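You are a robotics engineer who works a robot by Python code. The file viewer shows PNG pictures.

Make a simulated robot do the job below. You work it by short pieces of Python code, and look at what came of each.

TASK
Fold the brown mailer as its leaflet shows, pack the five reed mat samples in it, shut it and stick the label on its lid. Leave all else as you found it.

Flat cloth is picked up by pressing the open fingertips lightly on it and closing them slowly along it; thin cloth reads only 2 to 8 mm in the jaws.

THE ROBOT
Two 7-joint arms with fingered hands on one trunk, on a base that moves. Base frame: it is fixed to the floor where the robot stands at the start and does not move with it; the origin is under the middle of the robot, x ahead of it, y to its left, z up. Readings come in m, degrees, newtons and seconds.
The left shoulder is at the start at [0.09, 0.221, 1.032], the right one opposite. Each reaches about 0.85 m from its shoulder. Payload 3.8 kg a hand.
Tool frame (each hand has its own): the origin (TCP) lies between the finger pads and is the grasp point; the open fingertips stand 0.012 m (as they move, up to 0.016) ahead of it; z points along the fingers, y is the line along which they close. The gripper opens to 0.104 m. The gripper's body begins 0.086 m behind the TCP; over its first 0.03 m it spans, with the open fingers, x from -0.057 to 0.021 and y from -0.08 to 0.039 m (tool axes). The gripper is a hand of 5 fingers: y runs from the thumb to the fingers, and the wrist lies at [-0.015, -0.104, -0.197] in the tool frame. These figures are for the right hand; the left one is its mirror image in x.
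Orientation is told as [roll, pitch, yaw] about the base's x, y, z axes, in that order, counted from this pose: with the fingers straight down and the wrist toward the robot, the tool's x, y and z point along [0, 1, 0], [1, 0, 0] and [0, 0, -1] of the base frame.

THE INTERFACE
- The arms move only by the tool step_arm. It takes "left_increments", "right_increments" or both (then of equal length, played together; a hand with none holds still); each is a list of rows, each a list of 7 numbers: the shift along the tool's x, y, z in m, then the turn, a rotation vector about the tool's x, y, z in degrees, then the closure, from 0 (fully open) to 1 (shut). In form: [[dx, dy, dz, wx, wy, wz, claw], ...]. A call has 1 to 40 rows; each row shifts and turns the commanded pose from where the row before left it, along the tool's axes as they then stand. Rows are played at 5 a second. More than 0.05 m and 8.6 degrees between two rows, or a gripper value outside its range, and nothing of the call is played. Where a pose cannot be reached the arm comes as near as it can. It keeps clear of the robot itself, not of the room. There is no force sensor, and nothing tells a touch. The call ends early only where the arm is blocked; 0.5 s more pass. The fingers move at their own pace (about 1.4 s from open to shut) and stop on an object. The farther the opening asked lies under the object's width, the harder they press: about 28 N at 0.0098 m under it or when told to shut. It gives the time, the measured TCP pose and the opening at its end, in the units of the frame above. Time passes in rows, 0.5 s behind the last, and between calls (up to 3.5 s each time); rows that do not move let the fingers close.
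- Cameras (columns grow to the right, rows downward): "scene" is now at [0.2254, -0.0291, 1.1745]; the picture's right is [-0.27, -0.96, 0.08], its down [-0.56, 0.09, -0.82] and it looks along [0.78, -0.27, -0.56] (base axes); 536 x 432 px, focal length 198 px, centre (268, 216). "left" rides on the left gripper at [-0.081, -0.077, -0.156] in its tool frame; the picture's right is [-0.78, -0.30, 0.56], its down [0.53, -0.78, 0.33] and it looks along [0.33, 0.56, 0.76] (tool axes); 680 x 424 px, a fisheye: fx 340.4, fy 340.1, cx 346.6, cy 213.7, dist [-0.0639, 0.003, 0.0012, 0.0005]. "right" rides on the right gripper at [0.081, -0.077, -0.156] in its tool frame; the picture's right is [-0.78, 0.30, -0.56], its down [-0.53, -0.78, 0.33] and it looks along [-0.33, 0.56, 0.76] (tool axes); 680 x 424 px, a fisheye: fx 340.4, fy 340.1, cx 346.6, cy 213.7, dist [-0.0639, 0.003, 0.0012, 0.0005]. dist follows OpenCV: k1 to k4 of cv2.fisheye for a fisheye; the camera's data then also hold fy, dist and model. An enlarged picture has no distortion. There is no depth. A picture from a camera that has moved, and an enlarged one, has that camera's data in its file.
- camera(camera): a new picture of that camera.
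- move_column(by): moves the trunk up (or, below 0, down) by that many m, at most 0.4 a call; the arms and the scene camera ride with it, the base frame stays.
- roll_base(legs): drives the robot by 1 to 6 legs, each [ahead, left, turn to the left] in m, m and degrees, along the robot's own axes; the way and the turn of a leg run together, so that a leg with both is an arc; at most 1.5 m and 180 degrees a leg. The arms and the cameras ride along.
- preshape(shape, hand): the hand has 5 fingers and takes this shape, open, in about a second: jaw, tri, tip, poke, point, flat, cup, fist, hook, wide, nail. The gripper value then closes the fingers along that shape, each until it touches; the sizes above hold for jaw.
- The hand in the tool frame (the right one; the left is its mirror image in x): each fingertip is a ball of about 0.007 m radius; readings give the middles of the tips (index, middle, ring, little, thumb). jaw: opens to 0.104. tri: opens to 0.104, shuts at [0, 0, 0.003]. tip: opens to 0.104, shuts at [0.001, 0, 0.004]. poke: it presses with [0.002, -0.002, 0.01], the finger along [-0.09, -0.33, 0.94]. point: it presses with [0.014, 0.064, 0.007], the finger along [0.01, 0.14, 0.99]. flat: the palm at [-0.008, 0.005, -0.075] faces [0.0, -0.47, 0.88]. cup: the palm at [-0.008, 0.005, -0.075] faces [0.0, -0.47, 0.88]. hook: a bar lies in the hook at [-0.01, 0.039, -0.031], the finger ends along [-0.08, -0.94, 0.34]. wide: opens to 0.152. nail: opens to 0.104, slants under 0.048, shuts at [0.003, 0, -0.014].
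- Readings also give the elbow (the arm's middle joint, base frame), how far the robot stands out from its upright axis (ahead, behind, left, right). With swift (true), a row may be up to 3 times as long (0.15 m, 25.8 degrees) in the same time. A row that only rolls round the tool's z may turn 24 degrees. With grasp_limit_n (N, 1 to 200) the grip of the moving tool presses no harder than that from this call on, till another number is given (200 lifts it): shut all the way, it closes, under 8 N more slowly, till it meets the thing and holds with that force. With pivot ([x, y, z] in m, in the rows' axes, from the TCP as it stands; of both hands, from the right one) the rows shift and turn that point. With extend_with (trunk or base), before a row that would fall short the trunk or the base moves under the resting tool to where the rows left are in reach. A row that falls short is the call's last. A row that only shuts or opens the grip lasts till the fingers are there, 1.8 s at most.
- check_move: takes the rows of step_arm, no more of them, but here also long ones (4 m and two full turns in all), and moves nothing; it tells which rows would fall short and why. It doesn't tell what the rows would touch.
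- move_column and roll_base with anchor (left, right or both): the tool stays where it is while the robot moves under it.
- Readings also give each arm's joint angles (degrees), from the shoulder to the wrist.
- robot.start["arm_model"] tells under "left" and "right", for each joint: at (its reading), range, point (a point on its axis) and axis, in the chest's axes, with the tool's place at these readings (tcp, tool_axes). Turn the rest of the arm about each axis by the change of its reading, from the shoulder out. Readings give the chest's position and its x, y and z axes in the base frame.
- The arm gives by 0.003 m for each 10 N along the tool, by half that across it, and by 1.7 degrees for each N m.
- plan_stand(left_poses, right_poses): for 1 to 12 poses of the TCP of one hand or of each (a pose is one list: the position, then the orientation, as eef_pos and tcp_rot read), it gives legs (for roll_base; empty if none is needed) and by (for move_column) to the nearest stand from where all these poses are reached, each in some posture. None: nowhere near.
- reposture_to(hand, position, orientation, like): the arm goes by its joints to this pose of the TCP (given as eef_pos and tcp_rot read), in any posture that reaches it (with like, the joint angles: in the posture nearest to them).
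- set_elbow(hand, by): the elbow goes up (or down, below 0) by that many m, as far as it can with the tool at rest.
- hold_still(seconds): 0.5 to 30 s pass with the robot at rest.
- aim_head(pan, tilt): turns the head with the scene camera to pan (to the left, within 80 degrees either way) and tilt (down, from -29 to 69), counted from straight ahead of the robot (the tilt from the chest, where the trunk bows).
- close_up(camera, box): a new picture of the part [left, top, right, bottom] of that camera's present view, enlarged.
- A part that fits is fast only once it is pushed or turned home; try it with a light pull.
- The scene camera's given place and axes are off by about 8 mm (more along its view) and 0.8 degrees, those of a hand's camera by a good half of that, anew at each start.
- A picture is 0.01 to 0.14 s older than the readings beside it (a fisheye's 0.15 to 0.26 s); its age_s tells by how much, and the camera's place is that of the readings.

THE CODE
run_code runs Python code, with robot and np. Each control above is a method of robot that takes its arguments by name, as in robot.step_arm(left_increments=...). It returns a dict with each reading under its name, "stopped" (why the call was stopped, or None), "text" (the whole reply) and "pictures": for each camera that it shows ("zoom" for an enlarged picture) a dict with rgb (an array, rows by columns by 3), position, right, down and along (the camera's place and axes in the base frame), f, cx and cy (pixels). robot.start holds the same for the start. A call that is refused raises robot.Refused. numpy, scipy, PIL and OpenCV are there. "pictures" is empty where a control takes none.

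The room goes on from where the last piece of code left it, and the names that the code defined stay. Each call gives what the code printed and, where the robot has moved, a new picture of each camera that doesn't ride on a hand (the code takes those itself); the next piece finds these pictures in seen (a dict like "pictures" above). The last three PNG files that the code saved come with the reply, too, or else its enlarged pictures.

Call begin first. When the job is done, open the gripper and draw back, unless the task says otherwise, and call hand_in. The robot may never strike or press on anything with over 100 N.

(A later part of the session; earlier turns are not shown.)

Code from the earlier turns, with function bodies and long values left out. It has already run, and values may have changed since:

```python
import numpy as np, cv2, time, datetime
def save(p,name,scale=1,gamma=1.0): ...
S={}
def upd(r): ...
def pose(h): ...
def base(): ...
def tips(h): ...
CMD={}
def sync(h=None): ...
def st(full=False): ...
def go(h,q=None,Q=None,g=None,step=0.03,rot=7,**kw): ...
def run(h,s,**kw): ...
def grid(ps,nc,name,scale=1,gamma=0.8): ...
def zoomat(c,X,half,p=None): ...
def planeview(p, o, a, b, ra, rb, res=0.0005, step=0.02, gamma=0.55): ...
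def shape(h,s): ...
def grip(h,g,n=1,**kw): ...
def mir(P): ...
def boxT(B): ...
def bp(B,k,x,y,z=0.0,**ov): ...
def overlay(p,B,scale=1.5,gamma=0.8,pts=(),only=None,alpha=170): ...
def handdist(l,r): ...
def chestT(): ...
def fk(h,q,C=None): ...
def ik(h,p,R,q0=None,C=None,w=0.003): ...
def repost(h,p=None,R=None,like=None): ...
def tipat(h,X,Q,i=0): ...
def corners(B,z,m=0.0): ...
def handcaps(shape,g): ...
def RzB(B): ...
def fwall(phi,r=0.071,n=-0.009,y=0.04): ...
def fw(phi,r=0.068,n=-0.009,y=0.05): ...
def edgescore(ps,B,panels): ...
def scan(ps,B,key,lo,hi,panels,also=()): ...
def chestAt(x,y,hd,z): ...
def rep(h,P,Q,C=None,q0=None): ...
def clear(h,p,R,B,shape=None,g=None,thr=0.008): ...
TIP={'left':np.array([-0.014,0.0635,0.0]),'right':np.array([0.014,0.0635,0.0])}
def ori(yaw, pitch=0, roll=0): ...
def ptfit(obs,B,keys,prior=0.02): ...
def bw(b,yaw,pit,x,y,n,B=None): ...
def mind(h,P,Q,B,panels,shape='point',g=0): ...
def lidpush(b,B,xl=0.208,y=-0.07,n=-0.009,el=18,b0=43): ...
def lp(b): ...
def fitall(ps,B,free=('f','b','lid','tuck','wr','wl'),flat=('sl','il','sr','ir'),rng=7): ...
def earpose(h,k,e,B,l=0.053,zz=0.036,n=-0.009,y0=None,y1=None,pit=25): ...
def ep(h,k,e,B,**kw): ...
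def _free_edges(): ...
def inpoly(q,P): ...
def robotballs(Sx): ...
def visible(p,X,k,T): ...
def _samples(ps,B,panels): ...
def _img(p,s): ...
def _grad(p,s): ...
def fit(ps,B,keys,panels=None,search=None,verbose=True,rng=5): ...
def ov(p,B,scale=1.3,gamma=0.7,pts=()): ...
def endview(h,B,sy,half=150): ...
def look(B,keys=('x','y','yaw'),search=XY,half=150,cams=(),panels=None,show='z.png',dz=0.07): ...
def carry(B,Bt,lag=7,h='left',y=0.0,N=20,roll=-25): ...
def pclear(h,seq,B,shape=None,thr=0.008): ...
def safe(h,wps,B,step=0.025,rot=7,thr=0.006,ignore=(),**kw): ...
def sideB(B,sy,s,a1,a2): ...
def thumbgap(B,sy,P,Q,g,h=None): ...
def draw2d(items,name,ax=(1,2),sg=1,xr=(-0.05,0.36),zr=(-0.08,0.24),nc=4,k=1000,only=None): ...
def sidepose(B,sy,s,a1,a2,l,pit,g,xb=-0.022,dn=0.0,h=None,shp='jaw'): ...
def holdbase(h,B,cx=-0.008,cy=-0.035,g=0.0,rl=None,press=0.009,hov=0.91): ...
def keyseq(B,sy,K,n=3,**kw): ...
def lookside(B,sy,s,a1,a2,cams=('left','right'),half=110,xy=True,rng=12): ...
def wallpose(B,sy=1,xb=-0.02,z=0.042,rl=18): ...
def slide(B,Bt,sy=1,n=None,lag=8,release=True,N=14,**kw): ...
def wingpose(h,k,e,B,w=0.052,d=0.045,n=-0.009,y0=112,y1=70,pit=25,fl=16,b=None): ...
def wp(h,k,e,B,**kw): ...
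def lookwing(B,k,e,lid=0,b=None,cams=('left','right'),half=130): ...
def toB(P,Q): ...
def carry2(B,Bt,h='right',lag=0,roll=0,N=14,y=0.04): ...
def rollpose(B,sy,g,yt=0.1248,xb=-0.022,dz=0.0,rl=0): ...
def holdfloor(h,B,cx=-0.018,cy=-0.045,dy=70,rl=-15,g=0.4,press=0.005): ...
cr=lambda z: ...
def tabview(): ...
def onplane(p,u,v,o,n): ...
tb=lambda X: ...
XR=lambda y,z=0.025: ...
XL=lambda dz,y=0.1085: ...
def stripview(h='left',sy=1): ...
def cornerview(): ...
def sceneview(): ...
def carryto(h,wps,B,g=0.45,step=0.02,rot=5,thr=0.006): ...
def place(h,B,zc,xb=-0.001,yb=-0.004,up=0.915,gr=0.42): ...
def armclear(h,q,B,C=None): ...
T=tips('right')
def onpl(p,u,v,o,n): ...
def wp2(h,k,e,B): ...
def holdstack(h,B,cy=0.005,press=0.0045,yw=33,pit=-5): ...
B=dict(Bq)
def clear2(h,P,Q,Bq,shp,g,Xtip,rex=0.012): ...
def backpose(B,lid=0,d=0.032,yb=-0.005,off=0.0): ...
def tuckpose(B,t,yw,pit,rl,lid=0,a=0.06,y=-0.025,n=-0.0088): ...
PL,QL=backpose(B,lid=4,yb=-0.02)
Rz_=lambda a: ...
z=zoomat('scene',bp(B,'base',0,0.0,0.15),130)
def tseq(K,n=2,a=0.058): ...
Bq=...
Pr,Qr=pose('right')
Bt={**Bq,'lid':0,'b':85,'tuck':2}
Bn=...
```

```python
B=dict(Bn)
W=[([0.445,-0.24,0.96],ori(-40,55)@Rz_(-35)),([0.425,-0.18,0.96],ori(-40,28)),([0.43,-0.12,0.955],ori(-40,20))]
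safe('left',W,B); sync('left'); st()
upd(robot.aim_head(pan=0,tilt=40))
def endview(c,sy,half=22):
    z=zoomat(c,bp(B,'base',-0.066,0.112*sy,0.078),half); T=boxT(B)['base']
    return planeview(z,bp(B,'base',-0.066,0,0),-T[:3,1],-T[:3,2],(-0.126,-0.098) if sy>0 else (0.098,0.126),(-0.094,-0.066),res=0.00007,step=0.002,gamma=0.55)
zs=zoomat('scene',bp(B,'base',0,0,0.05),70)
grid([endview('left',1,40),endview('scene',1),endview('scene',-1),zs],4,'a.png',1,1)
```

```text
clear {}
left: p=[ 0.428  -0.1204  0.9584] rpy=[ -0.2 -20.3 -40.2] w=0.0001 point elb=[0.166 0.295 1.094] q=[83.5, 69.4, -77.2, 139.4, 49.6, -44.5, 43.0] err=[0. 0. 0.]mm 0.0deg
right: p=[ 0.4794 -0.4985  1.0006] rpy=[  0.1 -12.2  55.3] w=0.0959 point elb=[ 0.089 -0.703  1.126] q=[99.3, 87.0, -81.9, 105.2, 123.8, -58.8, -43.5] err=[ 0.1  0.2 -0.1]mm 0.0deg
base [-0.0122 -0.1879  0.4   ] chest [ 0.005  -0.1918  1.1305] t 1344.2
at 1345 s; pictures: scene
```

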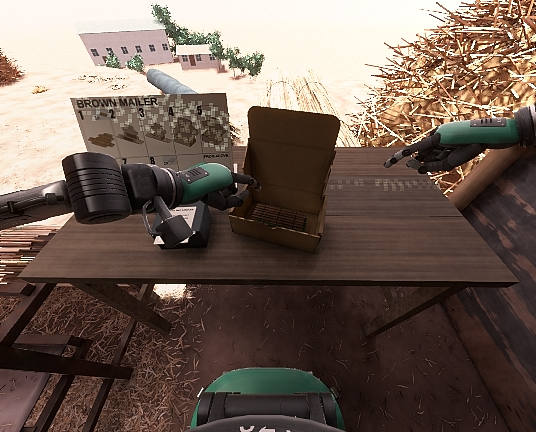

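View /workdir/runs/start0/a.png

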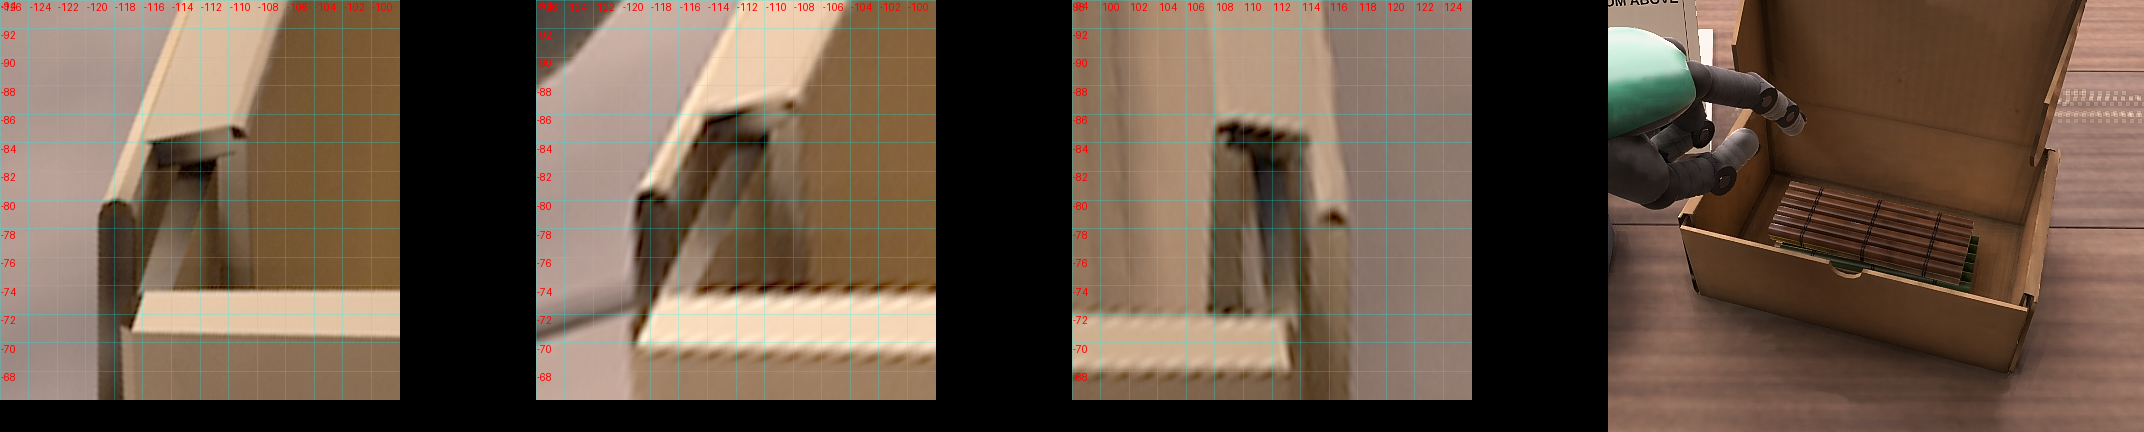

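```python
def strippose(B,xb=0.0,yb=-0.1132,pit=12,dyaw=90,dz=0.0):
    Q=ori(B['yaw']+dyaw,pit); X=bp(B,'base',xb,yb,0.0843+0.0075+dz); return X-Q@TIP['right'],Q
PR,QR=strippose(B); rep('right',PR,QR,q0=S['right_joint angles']); print(clear('right',PR,QR,B,'point',0,thr=0.02))
for lam in(70,55,45,35,25,15,8): print(lam,{k:v[0] for k,v in clear('right',PR,QR,{**B,'b':90,'lid':90-lam,'tuck':100,'wr':93},'point',0,thr=0.012).items() if k in('wr','lid','tuck')})
def pinchpose(B,lid,t,lag=0,a=0.056,y=-0.005,g=1.0):
    Bq={**B,'lid':lid,'tuck':t}; Q=ori(B['yaw'],B['b']-90+lid+t-lag); X=bp(Bq,'tuck',0.2855+a,y); return X-Q@np.array([0,0,0.004]),Q,Bq
for dz in(0,0.06,0.12):
    C=chestT().copy(); C=chestAt(*base(),1.1305+dz); q=S['left_joint angles']; print('dz',dz)
    for lid,t in((0,0),(15,0),(15,30),(8,60),(0,85),(-3,103)):
        P,Q,Bq=pinchpose(B,lid,t); q=rep('left',P,Q,C,q0=q)
        if dz==0: print('     ',{k:v[0] for k,v in clear('left',P,Q,Bq,'jaw',0.98,thr=0.02).items()},round(handdist((P,Q,'jaw',1),(PR,QR,'point',0)),3))
    rep('right',PR,QR,C,q0=S['right_joint angles'])
```

```text
right [ 0.477 -0.394  0.88 ] [ 82  73 -81 104 123 -51 -59]  0.0 elb [ 0.16 -0.68  1.09] wr [ 0.45 -0.54  1.05]
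{'wr': (14, (14, 65, -14)), 'ebr': (19, (14, 64, 0)), 'efr': (17, (14, 64, 0)), 'sr': (2, (14, 64, 0)), 'tr': (1, (14, 64, 0)), 'ir': (2, (14, 64, 0))}
70 {'wr': 4}
55 {'wr': 3}
45 {'wr': 2}
35 {'lid': 11, 'wr': 2}
25 {'lid': 5, 'wr': 1}
15 {'lid': 1, 'wr': 1}
8 {'lid': 0, 'wr': 0}
dz 0
left [ 0.575 -0.245  1.077] [111  14 -80  80  70 -80  50]  0.0 elb [0.33 0.08 1.19] wr [ 0.48 -0.2   1.27]
      {'tuck': -1} 0.168
left [ 0.527 -0.231  1.07 ] [111  27 -83 109  55 -77  68]  0.0 elb [0.31 0.14 1.18] wr [ 0.38 -0.17  1.23]
      {'tuck': -1} 0.164
left [ 0.501 -0.224  1.054] [ 99  35 -91 131   6 -79  89]  0.0 elb [0.3  0.18 1.12] wr [ 0.3  -0.15  1.12]
      {'tuck': -1} 0.153
left [ 0.504 -0.225  1.038] [ 84  35 -98 128 -37 -79  98]  0.0 elb [0.29 0.18 1.05] wr [ 0.3  -0.15  1.01]
      {'tuck': -1} 0.141
left [ 0.518 -0.229  1.022] [ 73  31 -97 114 -66 -78 109]  0.0 elb [0.28 0.16 1.  ] wr [ 0.33 -0.16  0.93]
      {'tuck': -1} 0.124
left [ 0.526 -0.231  1.006] [ 64  25 -94  97 -89 -81 121]  0.0 elb [0.27 0.13 0.96] wr [ 0.36 -0.17  0.87]
      {'f': 9, 'tuck': -1, 'table': 13} 0.091
right [ 0.477 -0.394  0.88 ] [ 82  73 -81 104 124 -51 -60]  0.0 elb [ 0.16 -0.68  1.09] wr [ 0.45 -0.54  1.05]
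dz 0.06
left [ 0.575 -0.245  1.077] [100  14 -81  80  64 -75  50]  0.0 elb [0.32 0.08 1.21] wr [ 0.48 -0.2   1.27]
left [ 0.527 -0.231  1.07 ] [ 97  27 -84 108  45 -74  69]  0.0 elb [0.3  0.14 1.2 ] wr [ 0.38 -0.17  1.23]
left [ 0.501 -0.224  1.054] [ 83  35 -91 126  -6 -74  89]  0.0 elb [0.28 0.18 1.13] wr [ 0.3  -0.15  1.12]
left [ 0.504 -0.225  1.038] [ 70  34 -97 119 -48 -75 103]  0.0 elb [0.26 0.17 1.07] wr [ 0.3  -0.15  1.01]
left [ 0.518 -0.229  1.022] [ 61  28 -96 102 -75 -77 117]  0.0 elb [0.25 0.15 1.03] wr [ 0.33 -0.16  0.93]
left [ 0.526 -0.231  1.006] [ 54  20 -93  83 -95 -83 130]  0.0 elb [0.24 0.11 1.  ] wr [ 0.36 -0.17  0.87]
right [ 0.477 -0.394  0.88 ] [ 70  67 -80  96 124 -48 -67]  0.0 elb [ 0.16 -0.67  1.13] wr [ 0.45 -0.54  1.05]
dz 0.12
left [ 0.575 -0.245  1.077] [ 91  15 -83  79  58 -71  51]  0.0 elb [0.31 0.08 1.24] wr [ 0.48 -0.2   1.27]
left [ 0.527 -0.231  1.07 ] [ 86  27 -85 106  36 -70  70]  0.0 elb [0.29 0.14 1.22] wr [ 0.38 -0.17  1.23]
left [ 0.501 -0.224  1.054] [ 70  34 -92 120 -17 -70  91]  0.0 elb [0.25 0.18 1.15] wr [ 0.3  -0.15  1.12]
left [ 0.504 -0.225  1.038] [ 59  32 -97 110 -58 -72 109]  0.0 elb [0.23 0.16 1.1 ] wr [ 0.3  -0.15  1.01]
left [ 0.518 -0.229  1.022] [ 52  24 -96  90 -82 -77 125]  0.0 elb [0.23 0.13 1.06] wr [ 0.33 -0.16  0.93]
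left [ 0.526 -0.231  1.006] [  46   14  -92   66 -101  -86  139]  0.0 elb [0.22 0.07 1.04] wr [ 0.36 -0.17  0.87]
right [ 0.477 -0.394  0.88 ] [ 59  62 -78  87 125 -46 -75]  0.0 elb [ 0.16 -0.65  1.16] wr [ 0.45 -0.54  1.05]
at 1345 s; pictures: none, as the robot has not moved
```

```python
safe('left',[([0.41,-0.13,1.0],ori(-30,20)),([0.43,-0.17,1.10],ori(-20,20))],B); shape('left','jaw'); sync('left')
safe('right',[(PR+[-0.015,-0.05,0.05],QR),(PR+[0,0,0.02],QR)],B); sync('right'); go('right',PR+[0,0,0.006],QR,step=0.008); sync('right')
Bn=look(B,keys=('x','y','yaw','f','b','lid'),half=80,cams=('right',),dz=0.06)
T=boxT(Bn)['base']; print((tips('right')[0]-T[:3,3])@T[:3,:3])
z=zoomat('scene',tips('right')[0],25); save(overlay(z,Bn,1.5,0.7,pts=[tips('right')[0]],only=('tr',)),'a.png')
```

```text
clear {}
CHECK: left hand would fall short: row 2 (row 2: joint 4 at its end (1 is at the shoulder); short by 0.012 m and 3.0 degrees; another posture of the arm reaches the last pose; with extend_with the robot looks for a place from which the rows are in reach)
left fingertips at the last pose, as now bent (base frame): [[0.516, 0.097, 1.12], [0.428, 0.101, 1.149], [0.42, 0.113, 1.153], [0.416, 0.125, 1.158], [0.479, 0.085, 1.134]]
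Traceback (most recent call last):
  File "code241", line 1, in <module>
    safe('left',[([0.41,-0.13,1.0],ori(-30,20)),([0.43,-0.17,1.10],ori(-20,20))],B); shape('left','jaw'); sync('left')
    ~~~~^^^^^^^^^^^^^^^^^^^^^^^^^^^^^^^^^^^^^^^^^^^^^^^^^^^^^^^^^^^^^^^^^^^^^^^^^^^
  File "code110", line 13, in safe
    return run(h,s,**kw)
RuntimeError: not reachable
at 1345 s; pictures: scene
```

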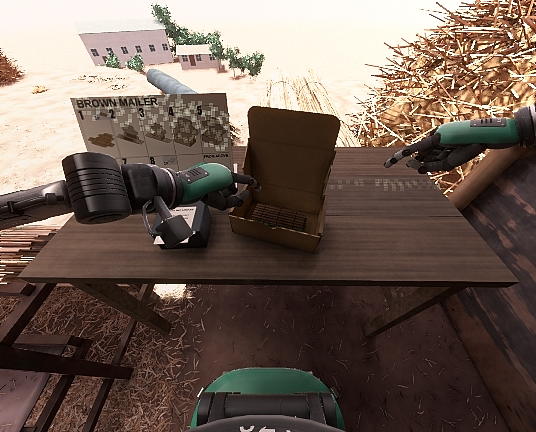

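```python
safe('left',[([0.44,-0.16,1.0],ori(-30,15)),([0.46,-0.20,1.10],ori(-18,15))],B); shape('left','jaw'); sync('left')
safe('right',[(PR+[-0.015,-0.05,0.05],QR),(PR+[0,0,0.02],QR)],B); sync('right'); go('right',PR+[0,0,0.006],QR,step=0.008); sync('right')
Bn=look(B,keys=('x','y','yaw','f','b','lid'),half=80,cams=('right',),dz=0.06)
T=boxT(Bn)['base']; print((tips('right')[0]-T[:3,3])@T[:3,:3])
z=zoomat('scene',tips('right')[0],25); save(overlay(z,Bn,1.5,0.7,pts=[tips('right')[0]],only=('tr',)),'a.png')
```

```text
clear {}
clear {'wr': (10, (14, 65, -14), 6)}
fit {'x': 0.5142, 'y': -0.2222, 'yaw': -16.5, 'f': 85.8, 'b': 90.3, 'lid': 2.0} inl 0.94 662
[-0.0036 -0.1141  0.0966]
at 1354 s; pictures: scene, z.png, a.png
```

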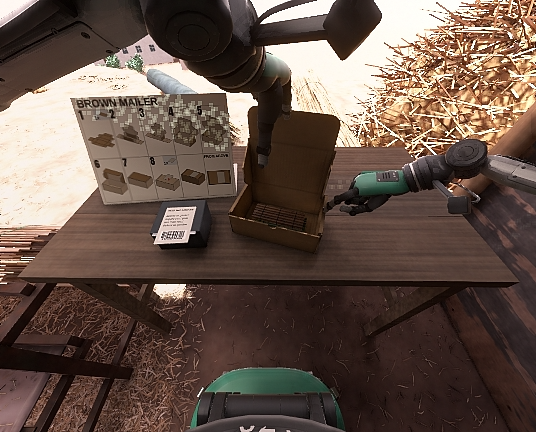

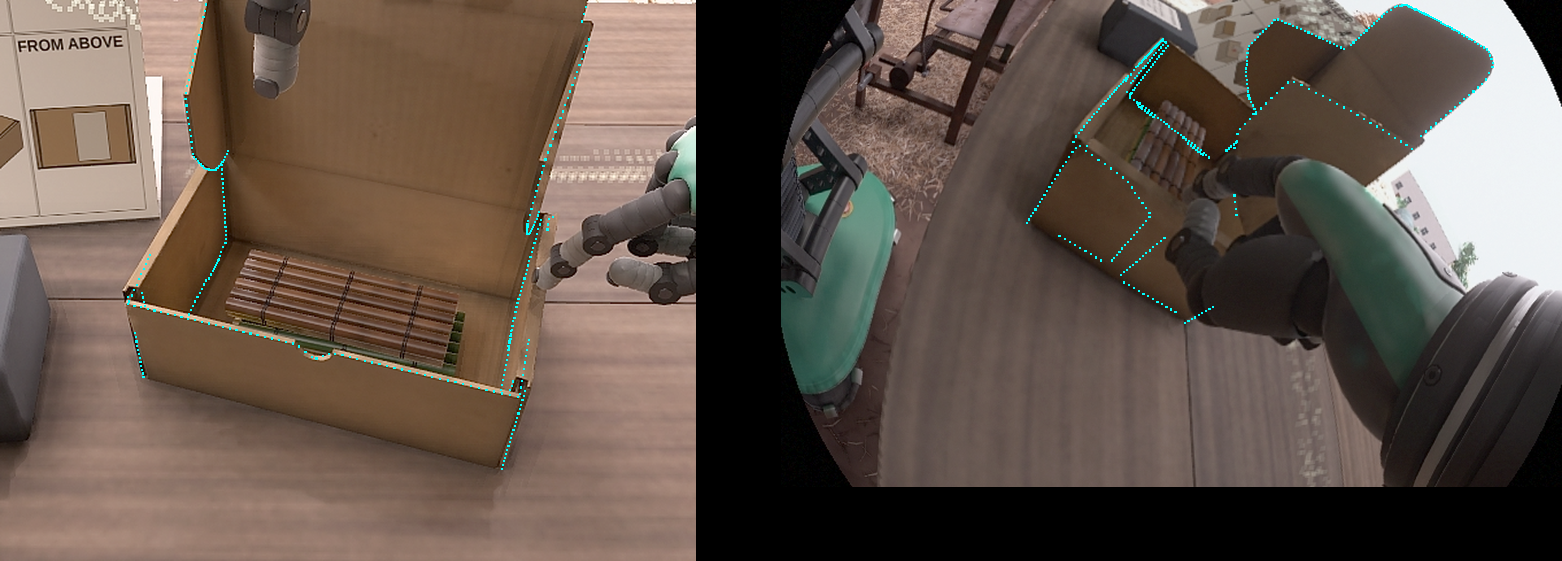

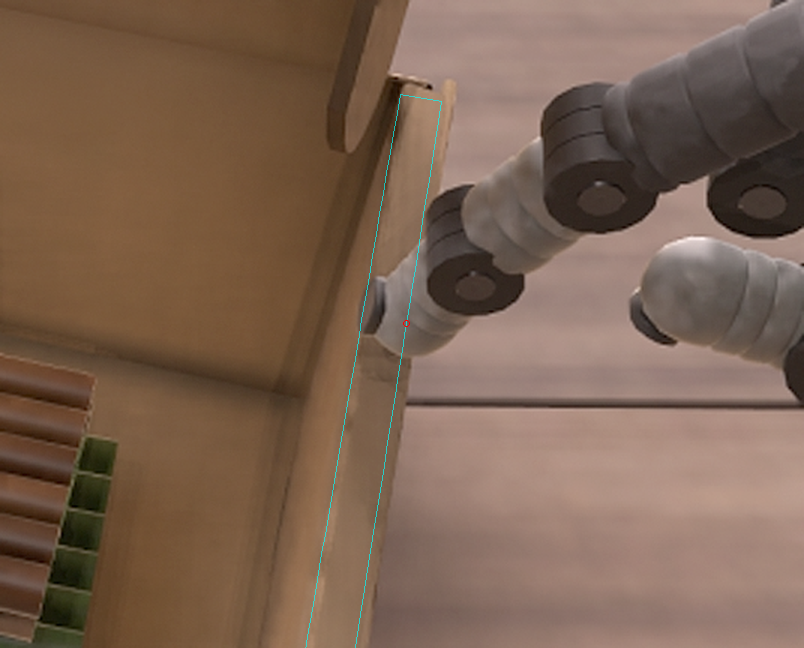

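```python
B=dict(Bn); PR,QR=strippose(B,yb=-0.1128)
go('right',PR+[0,0,0.003],QR,step=0.005)
for dz in(-0.003,-0.007,-0.010):
    go('right',PR+[0,0,dz],QR,step=0.004); T=boxT(B)['base']; print(dz,round(pose('right')[0][2]-CMD['right'][0][2],4),(tips('right')[0]-T[:3,3])@T[:3,:3])
z=zoomat('scene',tips('right')[0],25); save(overlay(z,B,1.5,0.7,pts=[tips('right')[0]],only=('tr',)),'a.png'); st()
```

```text
-0.003 0.0017 [ 0.0013 -0.1136  0.0903]
-0.007 0.0015 [ 0.0023 -0.1139  0.0886]
-0.01 0.0051 [ 0.0013 -0.112   0.0899]
left: p=[ 0.4626 -0.2013  1.0964] rpy=[  0.2 -14.7 -18.1] w=0.0974 jaw elb=[0.297 0.171 1.157] q=[105.0, 33.9, -70.2, 121.4, 57.9, -87.2, 65.7] err=[-0.8  1.   0.7]mm 0.1deg
right: p=[ 0.4797 -0.3942  0.8752] rpy=[ -0.1 -13.4  73.5] w=0.0 point elb=[ 0.162 -0.681  1.102] q=[88.4, 72.7, -90.0, 102.9, 128.4, -48.0, -63.3] err=[ 1.7 -0.3  5.1]mm 1.4deg
base [-0.0122 -0.1879  0.4   ] chest [ 0.0048 -0.1918  1.1311] t 1359.2
at 1360 s; pictures: scene, a.png
```

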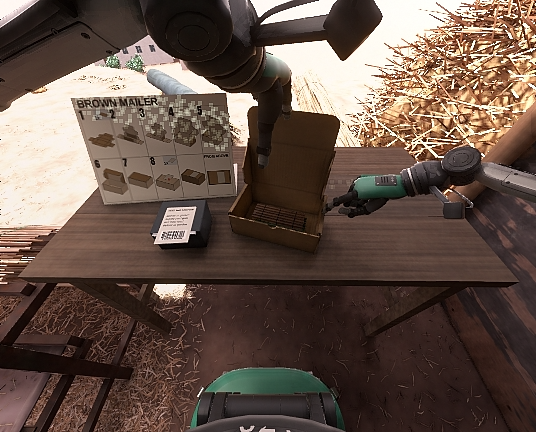

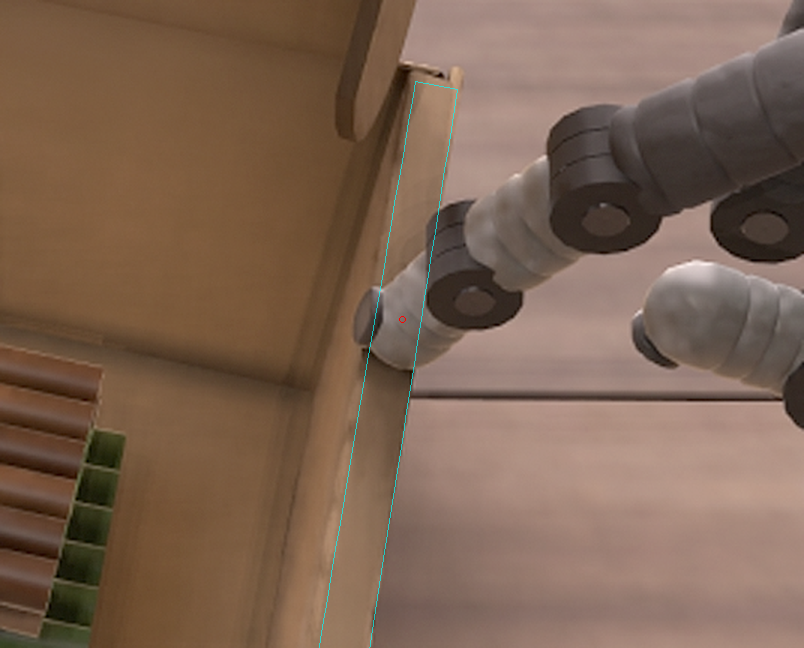

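```python
go('right',PR+[0,0,-0.0115],QR,step=0.004)
P,Q,_=pinchpose(B,B['lid'],0,lag=-4)
up=-Q[:,2]
safe('left',[([0.49,-0.215,1.135],ori(-17,10),0.6),(P+up*0.05,Q)],B); sync('left')
safe('left',[(P,Q)],B,step=0.012,thr=0.004); sync('left'); go('left',P,Q)
upd(robot.aim_head(pan=0,tilt=25))
Bn=look(B,keys=('x','y','yaw','b','lid','tuck'),half=130,cams=('left','right'),dz=0.17); st()
```

```text
clear {}
clear {}
fit {'x': 0.5147, 'y': -0.2206, 'yaw': -16.6, 'b': 91.0, 'lid': 0.7, 'tuck': 1.0} inl 0.91 1005
left: p=[ 0.5715 -0.2448  1.0777] rpy=[ -0.5  -6.4 -16.6] w=0.0413 jaw elb=[0.325 0.092 1.158] q=[104.7, 17.4, -74.0, 87.3, 60.3, -80.5, 51.8] err=[-0.  -0.4  0.4]mm 0.5deg
right: p=[ 0.4796 -0.3933  0.8762] rpy=[  0.  -13.7  73.7] w=0.0961 point elb=[ 0.16  -0.682  1.104] q=[88.7, 72.4, -90.8, 102.5, 129.3, -47.6, -64.1] err=[1.6 0.6 7.6]mm 1.7deg
base [-0.0122 -0.1879  0.4   ] chest [ 0.0041 -0.1918  1.1334] t 1367.3
at 1367 s; pictures: scene, z.png
```

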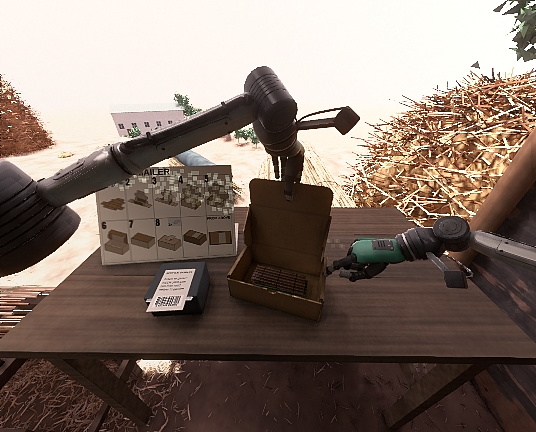

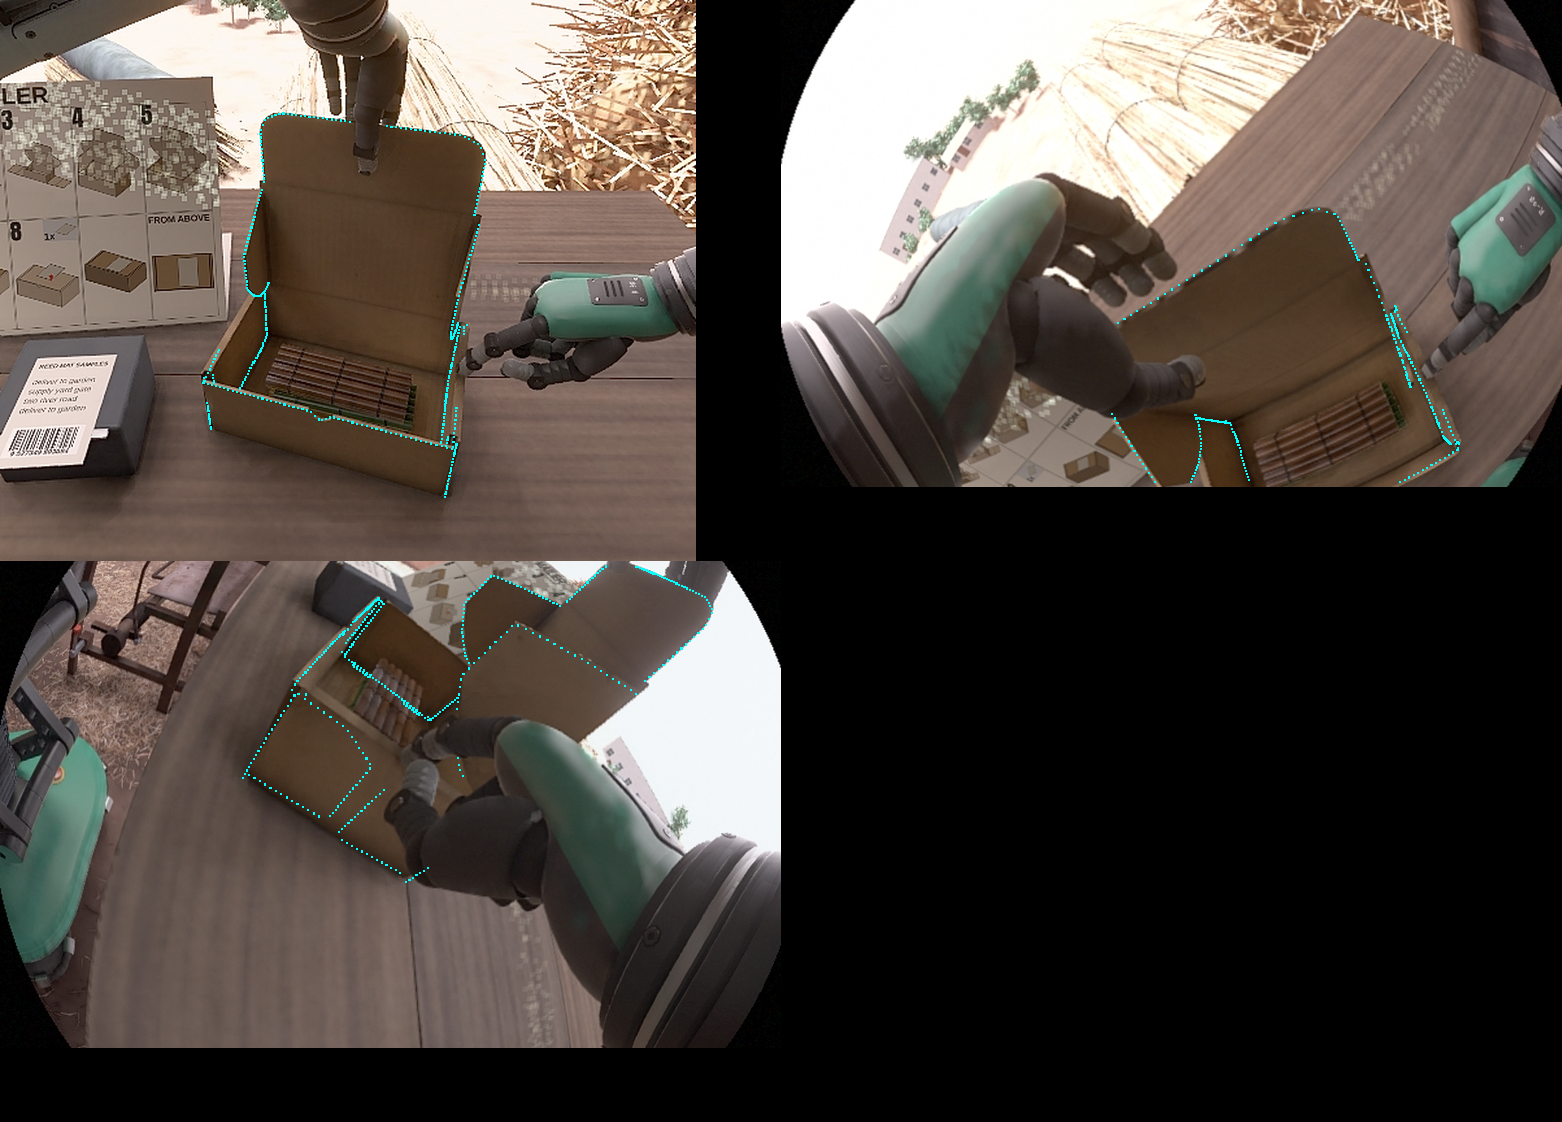

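```python
B.update({k:Bn[k] for k in('x','y','yaw')}); B['b']=90.7
grip('left',1.0,grasp_limit_n=16); upd(robot.hold_still(seconds=0.7)); print('w',S['left_grip_width'])
def pseq(K,n=3,**kw):
    K=np.array(K,float); out=[]
    for A_,B_ in zip(K[:-1],K[1:]):
        for i in range(1,n+1):
            lid,t,lag=A_+(B_-A_)*i/n; out.append((*pinchpose(B,lid,t,lag,**kw)[:2],1.0))
    return out
run('left',pseq([(1,0,-4),(2,12,-4),(3,26,-3),(3,40,-2)],3,a=0.055))
Bq=look({**B,'lid':3,'tuck':40},keys=('x','y','yaw','b','lid','tuck'),search={'tuck':(-12,12),'lid':(-6,6)},half=130,cams=('left','right'),dz=0.17); st()
```

```text
w 0.0001
fit {'x': 0.5147, 'y': -0.2217, 'yaw': -16.4, 'b': 91.6, 'lid': 6.4, 'tuck': 24.2} inl 0.92 581
left: p=[ 0.5287 -0.2319  1.0663] rpy=[  0.  -46.2 -17.5] w=0.0001 jaw elb=[0.296 0.173 1.104] q=[94.5, 34.6, -84.7, 124.7, 6.4, -72.7, 83.3] err=[-2.8 -1.   6.5]mm 1.0deg
right: p=[ 0.4798 -0.3938  0.8761] rpy=[ -0.2 -13.7  73.5] w=0.096 point elb=[ 0.161 -0.682  1.103] q=[89.0, 72.5, -90.7, 102.7, 129.1, -47.7, -63.7] err=[1.8 0.1 7.5]mm 1.7deg
base [-0.0122 -0.1879  0.4   ] chest [ 0.002  -0.1914  1.1303] t 1372.2
at 1372 s; pictures: scene, z.png
```

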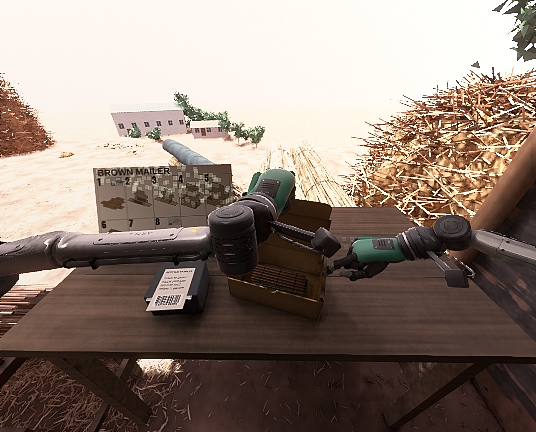

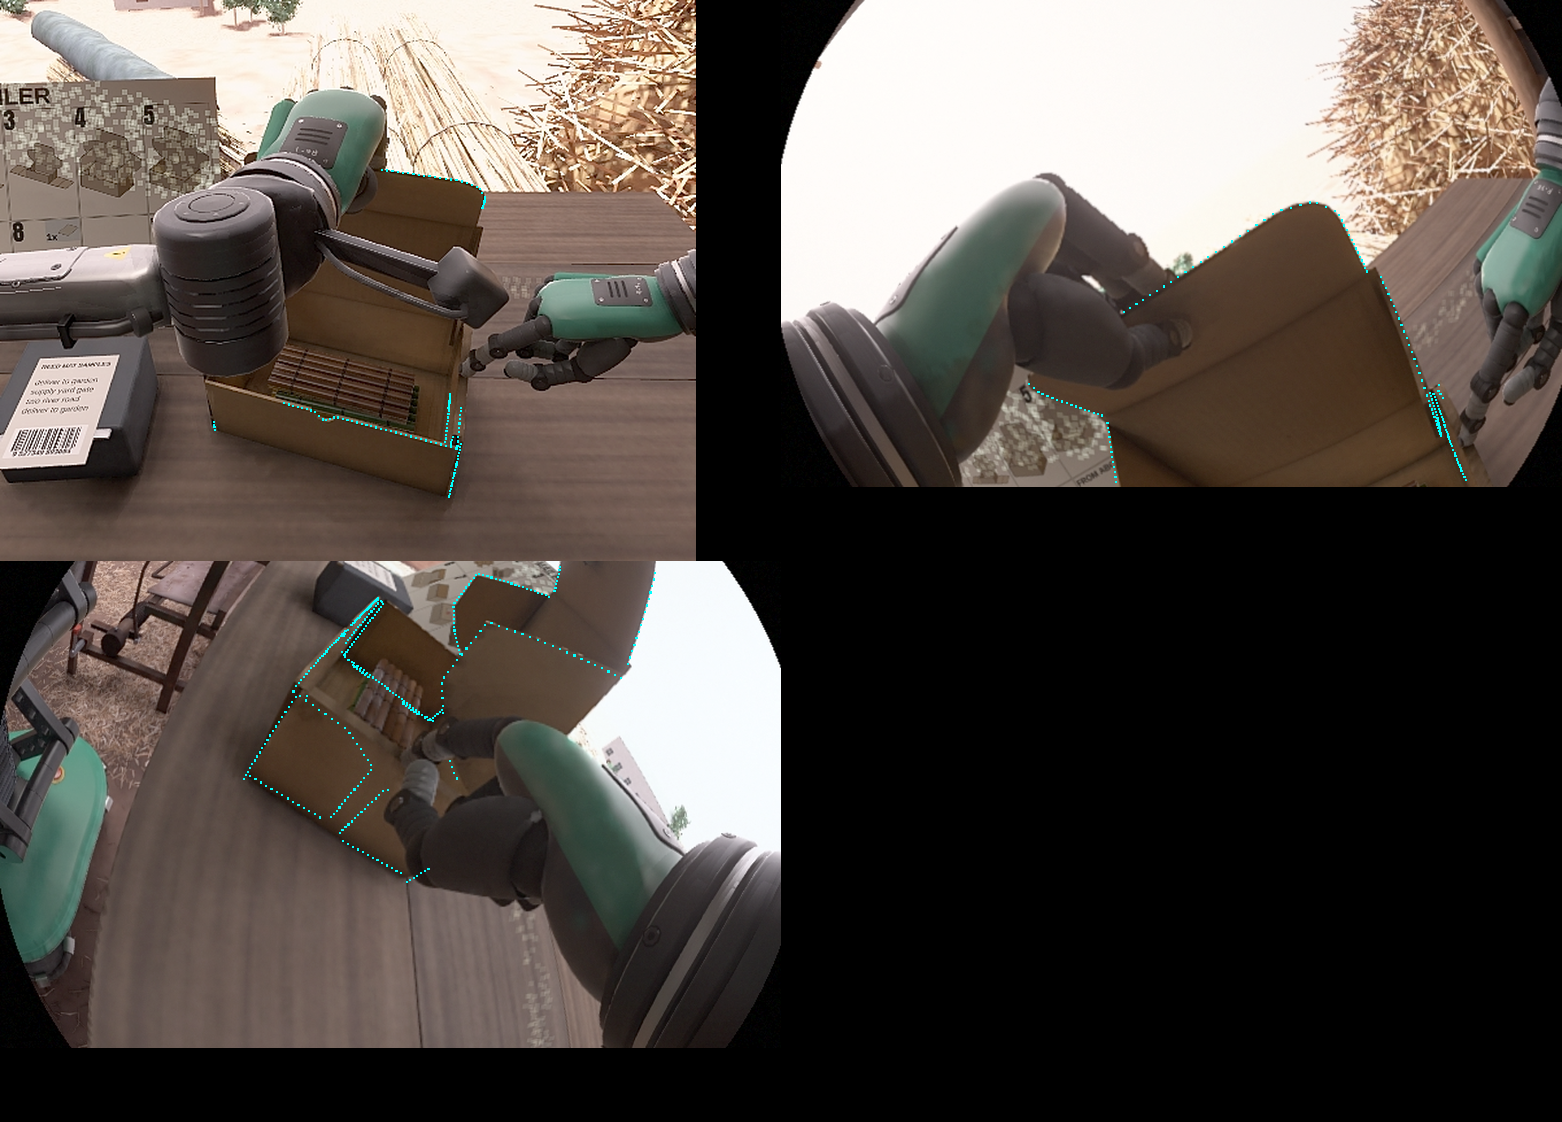

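```python
run('left',pseq([(3,40,-2),(2,55,0),(0,72,2)],4,a=0.055))
Bq=look({**B,'lid':2,'tuck':64},keys=('x','y','yaw','b','lid','tuck'),search={'tuck':(-14,14),'lid':(-8,8)},half=130,cams=('left','right'),dz=0.17); st()
```

```text
fit {'x': 0.5143, 'y': -0.2212, 'yaw': -16.6, 'b': 89.9, 'lid': 2.4, 'tuck': 68.3} inl 0.92 579
left: p=[ 0.522  -0.229   1.0375] rpy=[ -0.1 -71.3 -16.9] w=0.0001 jaw elb=[0.284 0.174 1.047] q=[82.2, 35.0, -96.2, 122.6, -41.4, -74.8, 101.4] err=[-1.4 -0.6  2.3]mm 0.7deg
right: p=[ 0.4807 -0.3938  0.8763] rpy=[ -0.2 -13.6  73.5] w=0.0001 point elb=[ 0.161 -0.682  1.103] q=[88.8, 72.4, -90.8, 102.6, 129.1, -47.6, -63.8] err=[2.7 0.1 7.7]mm 1.6deg
base [-0.0122 -0.1879  0.5   ] chest [ 0.0029 -0.1919  1.1299] t 1374.6
at 1375 s; pictures: scene, z.png
```

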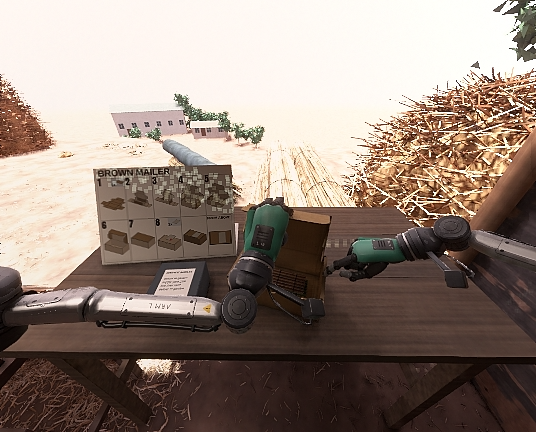

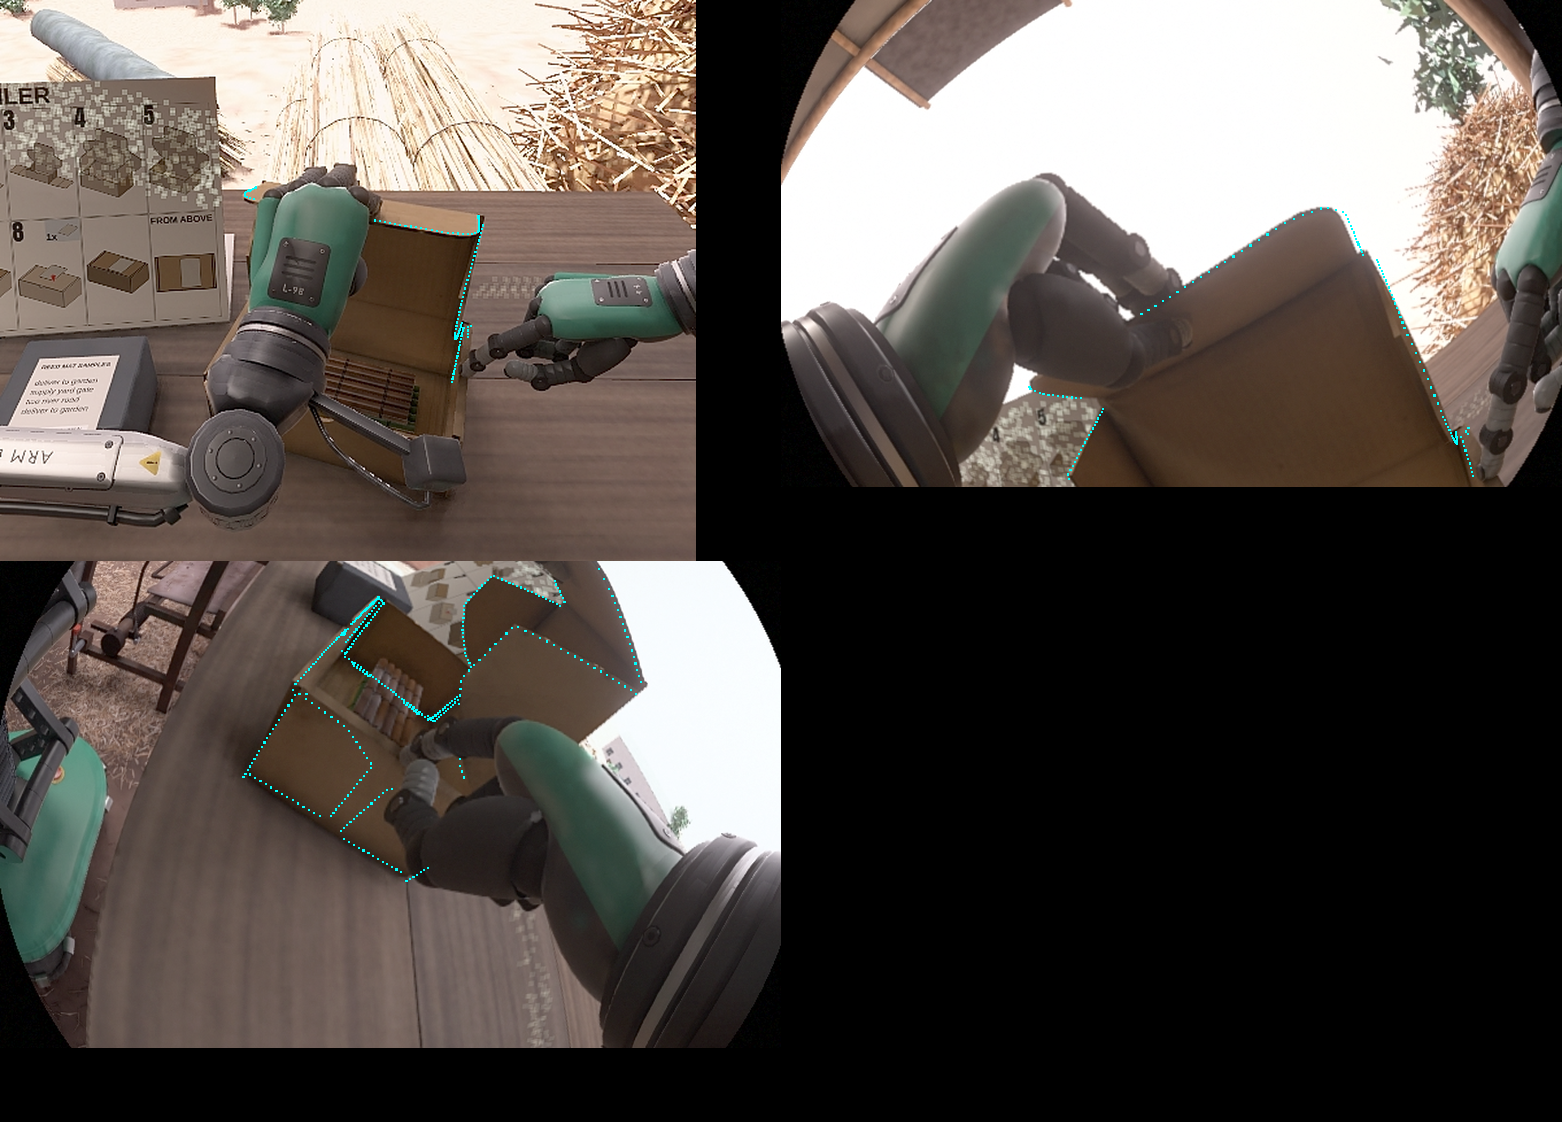

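```python
s=pseq([(0,72,2),(-3,90,5),(-5,106,9)],4,a=0.055); print(pclear('left',s,{**B,'tuck':0,'lid':-40},thr=0.025))
run('left',s)
Bq=look({**B,'lid':-3,'tuck':102},keys=('x','y','yaw','b','lid','tuck','wl','wr'),search={'tuck':(-10,10),'lid':(-8,8)},half=130,cams=('left','right'),dz=0.17); st()
```

```text
{}
fit {'x': 0.5142, 'y': -0.2211, 'yaw': -16.8, 'b': 88.2, 'lid': 0.4, 'tuck': 104.0, 'wl': 97.0, 'wr': 95.7} inl 0.94 699
left: p=[ 0.5308 -0.2332  1.008 ] rpy=[-174.9  -87.   158.1] w=0.0001 jaw elb=[0.286 0.139 1.002] q=[75.2, 27.3, -103.3, 103.2, -73.3, -83.8, 119.3] err=[-2.2 -1.9  2.2]mm 0.4deg
right: p=[ 0.4786 -0.3939  0.8749] rpy=[ -0.2 -13.7  73.5] w=0.0001 point elb=[ 0.159 -0.685  1.101] q=[89.0, 72.5, -90.7, 102.7, 129.1, -47.7, -63.7] err=[0.6 0.  6.3]mm 1.7deg
base [-0.0122 -0.188   0.4   ] chest [ 0.0035 -0.1928  1.129 ] t 1376.7
at 1377 s; pictures: scene, z.png
```

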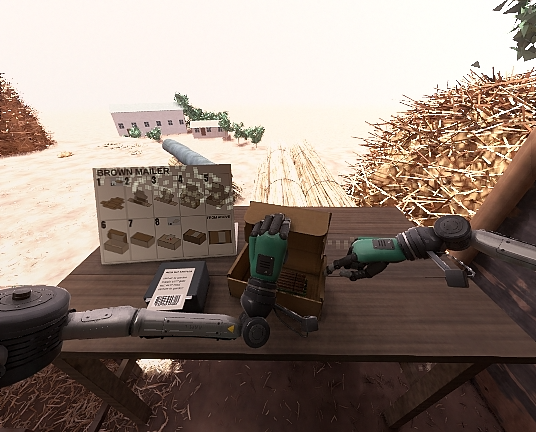

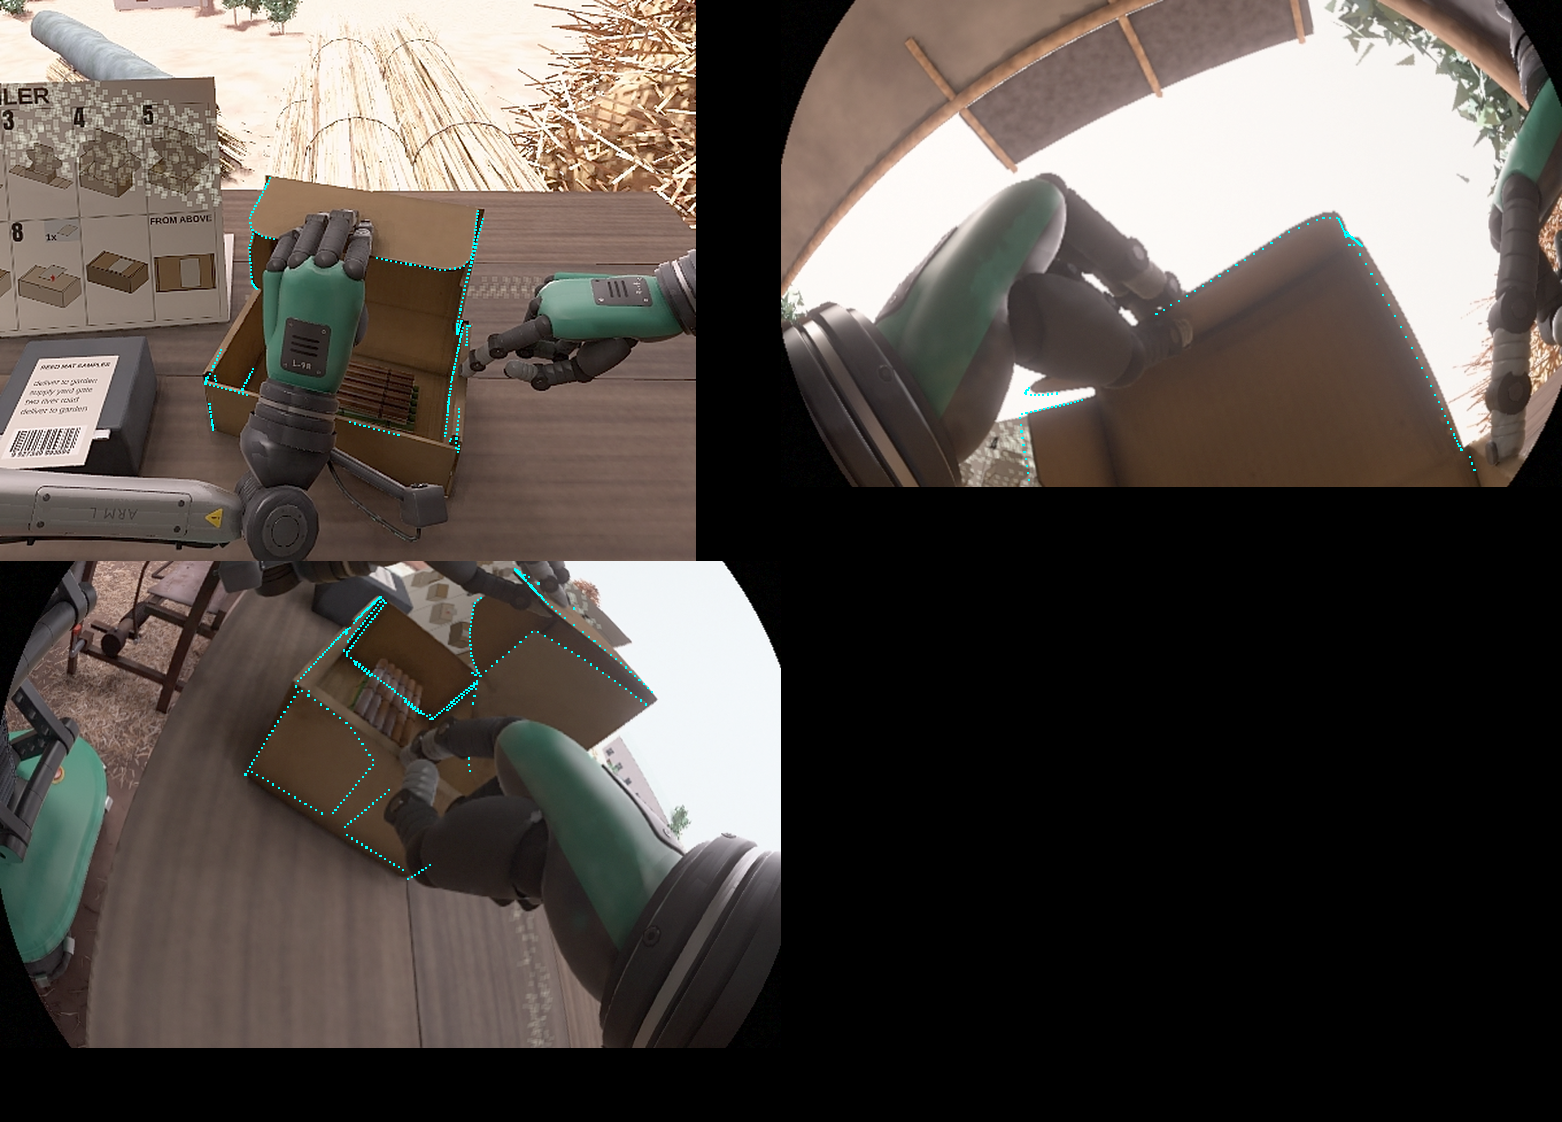

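```python
run('left',pseq([(-5,106,9),(-3,90,5),(-1,70,2)],4,a=0.055))
grip('left',0.5); upd(robot.hold_still(seconds=0.5))
P,Q=CMD['left']; go('left',P-Q[:,2]*0.03,Q,step=0.01); sync('left')
Bq=look({**B,'lid':0,'tuck':64},keys=('x','y','yaw','f','b','lid','tuck','wl','wr'),search={'tuck':(-14,14),'lid':(-8,8)},half=130,cams=('left','right'),dz=0.17); st()
```

```text
fit {'x': 0.5153, 'y': -0.2209, 'yaw': -16.6, 'f': 83.4, 'b': 88.1, 'lid': 1.2, 'tuck': 66.3, 'wl': 97.5, 'wr': 97.2} inl 0.94 613
left: p=[ 0.4997 -0.2218  1.048 ] rpy=[ -0.8 -68.  -16.2] w=0.052 jaw elb=[0.276 0.184 1.049] q=[82.7, 37.4, -94.0, 129.6, -35.3, -76.8, 96.3] err=[0. 0. 0.]mm 0.0deg
right: p=[ 0.4799 -0.3937  0.8757] rpy=[  0.  -13.8  73.6] w=0.0958 point elb=[ 0.159 -0.685  1.101] q=[88.9, 72.5, -90.7, 102.7, 129.1, -47.8, -63.8] err=[1.9 0.2 7.1]mm 1.8deg
base [-0.0122 -0.1879  0.4   ] chest [ 0.0036 -0.1923  1.1296] t 1382.3
at 1382 s; pictures: scene, z.png
```

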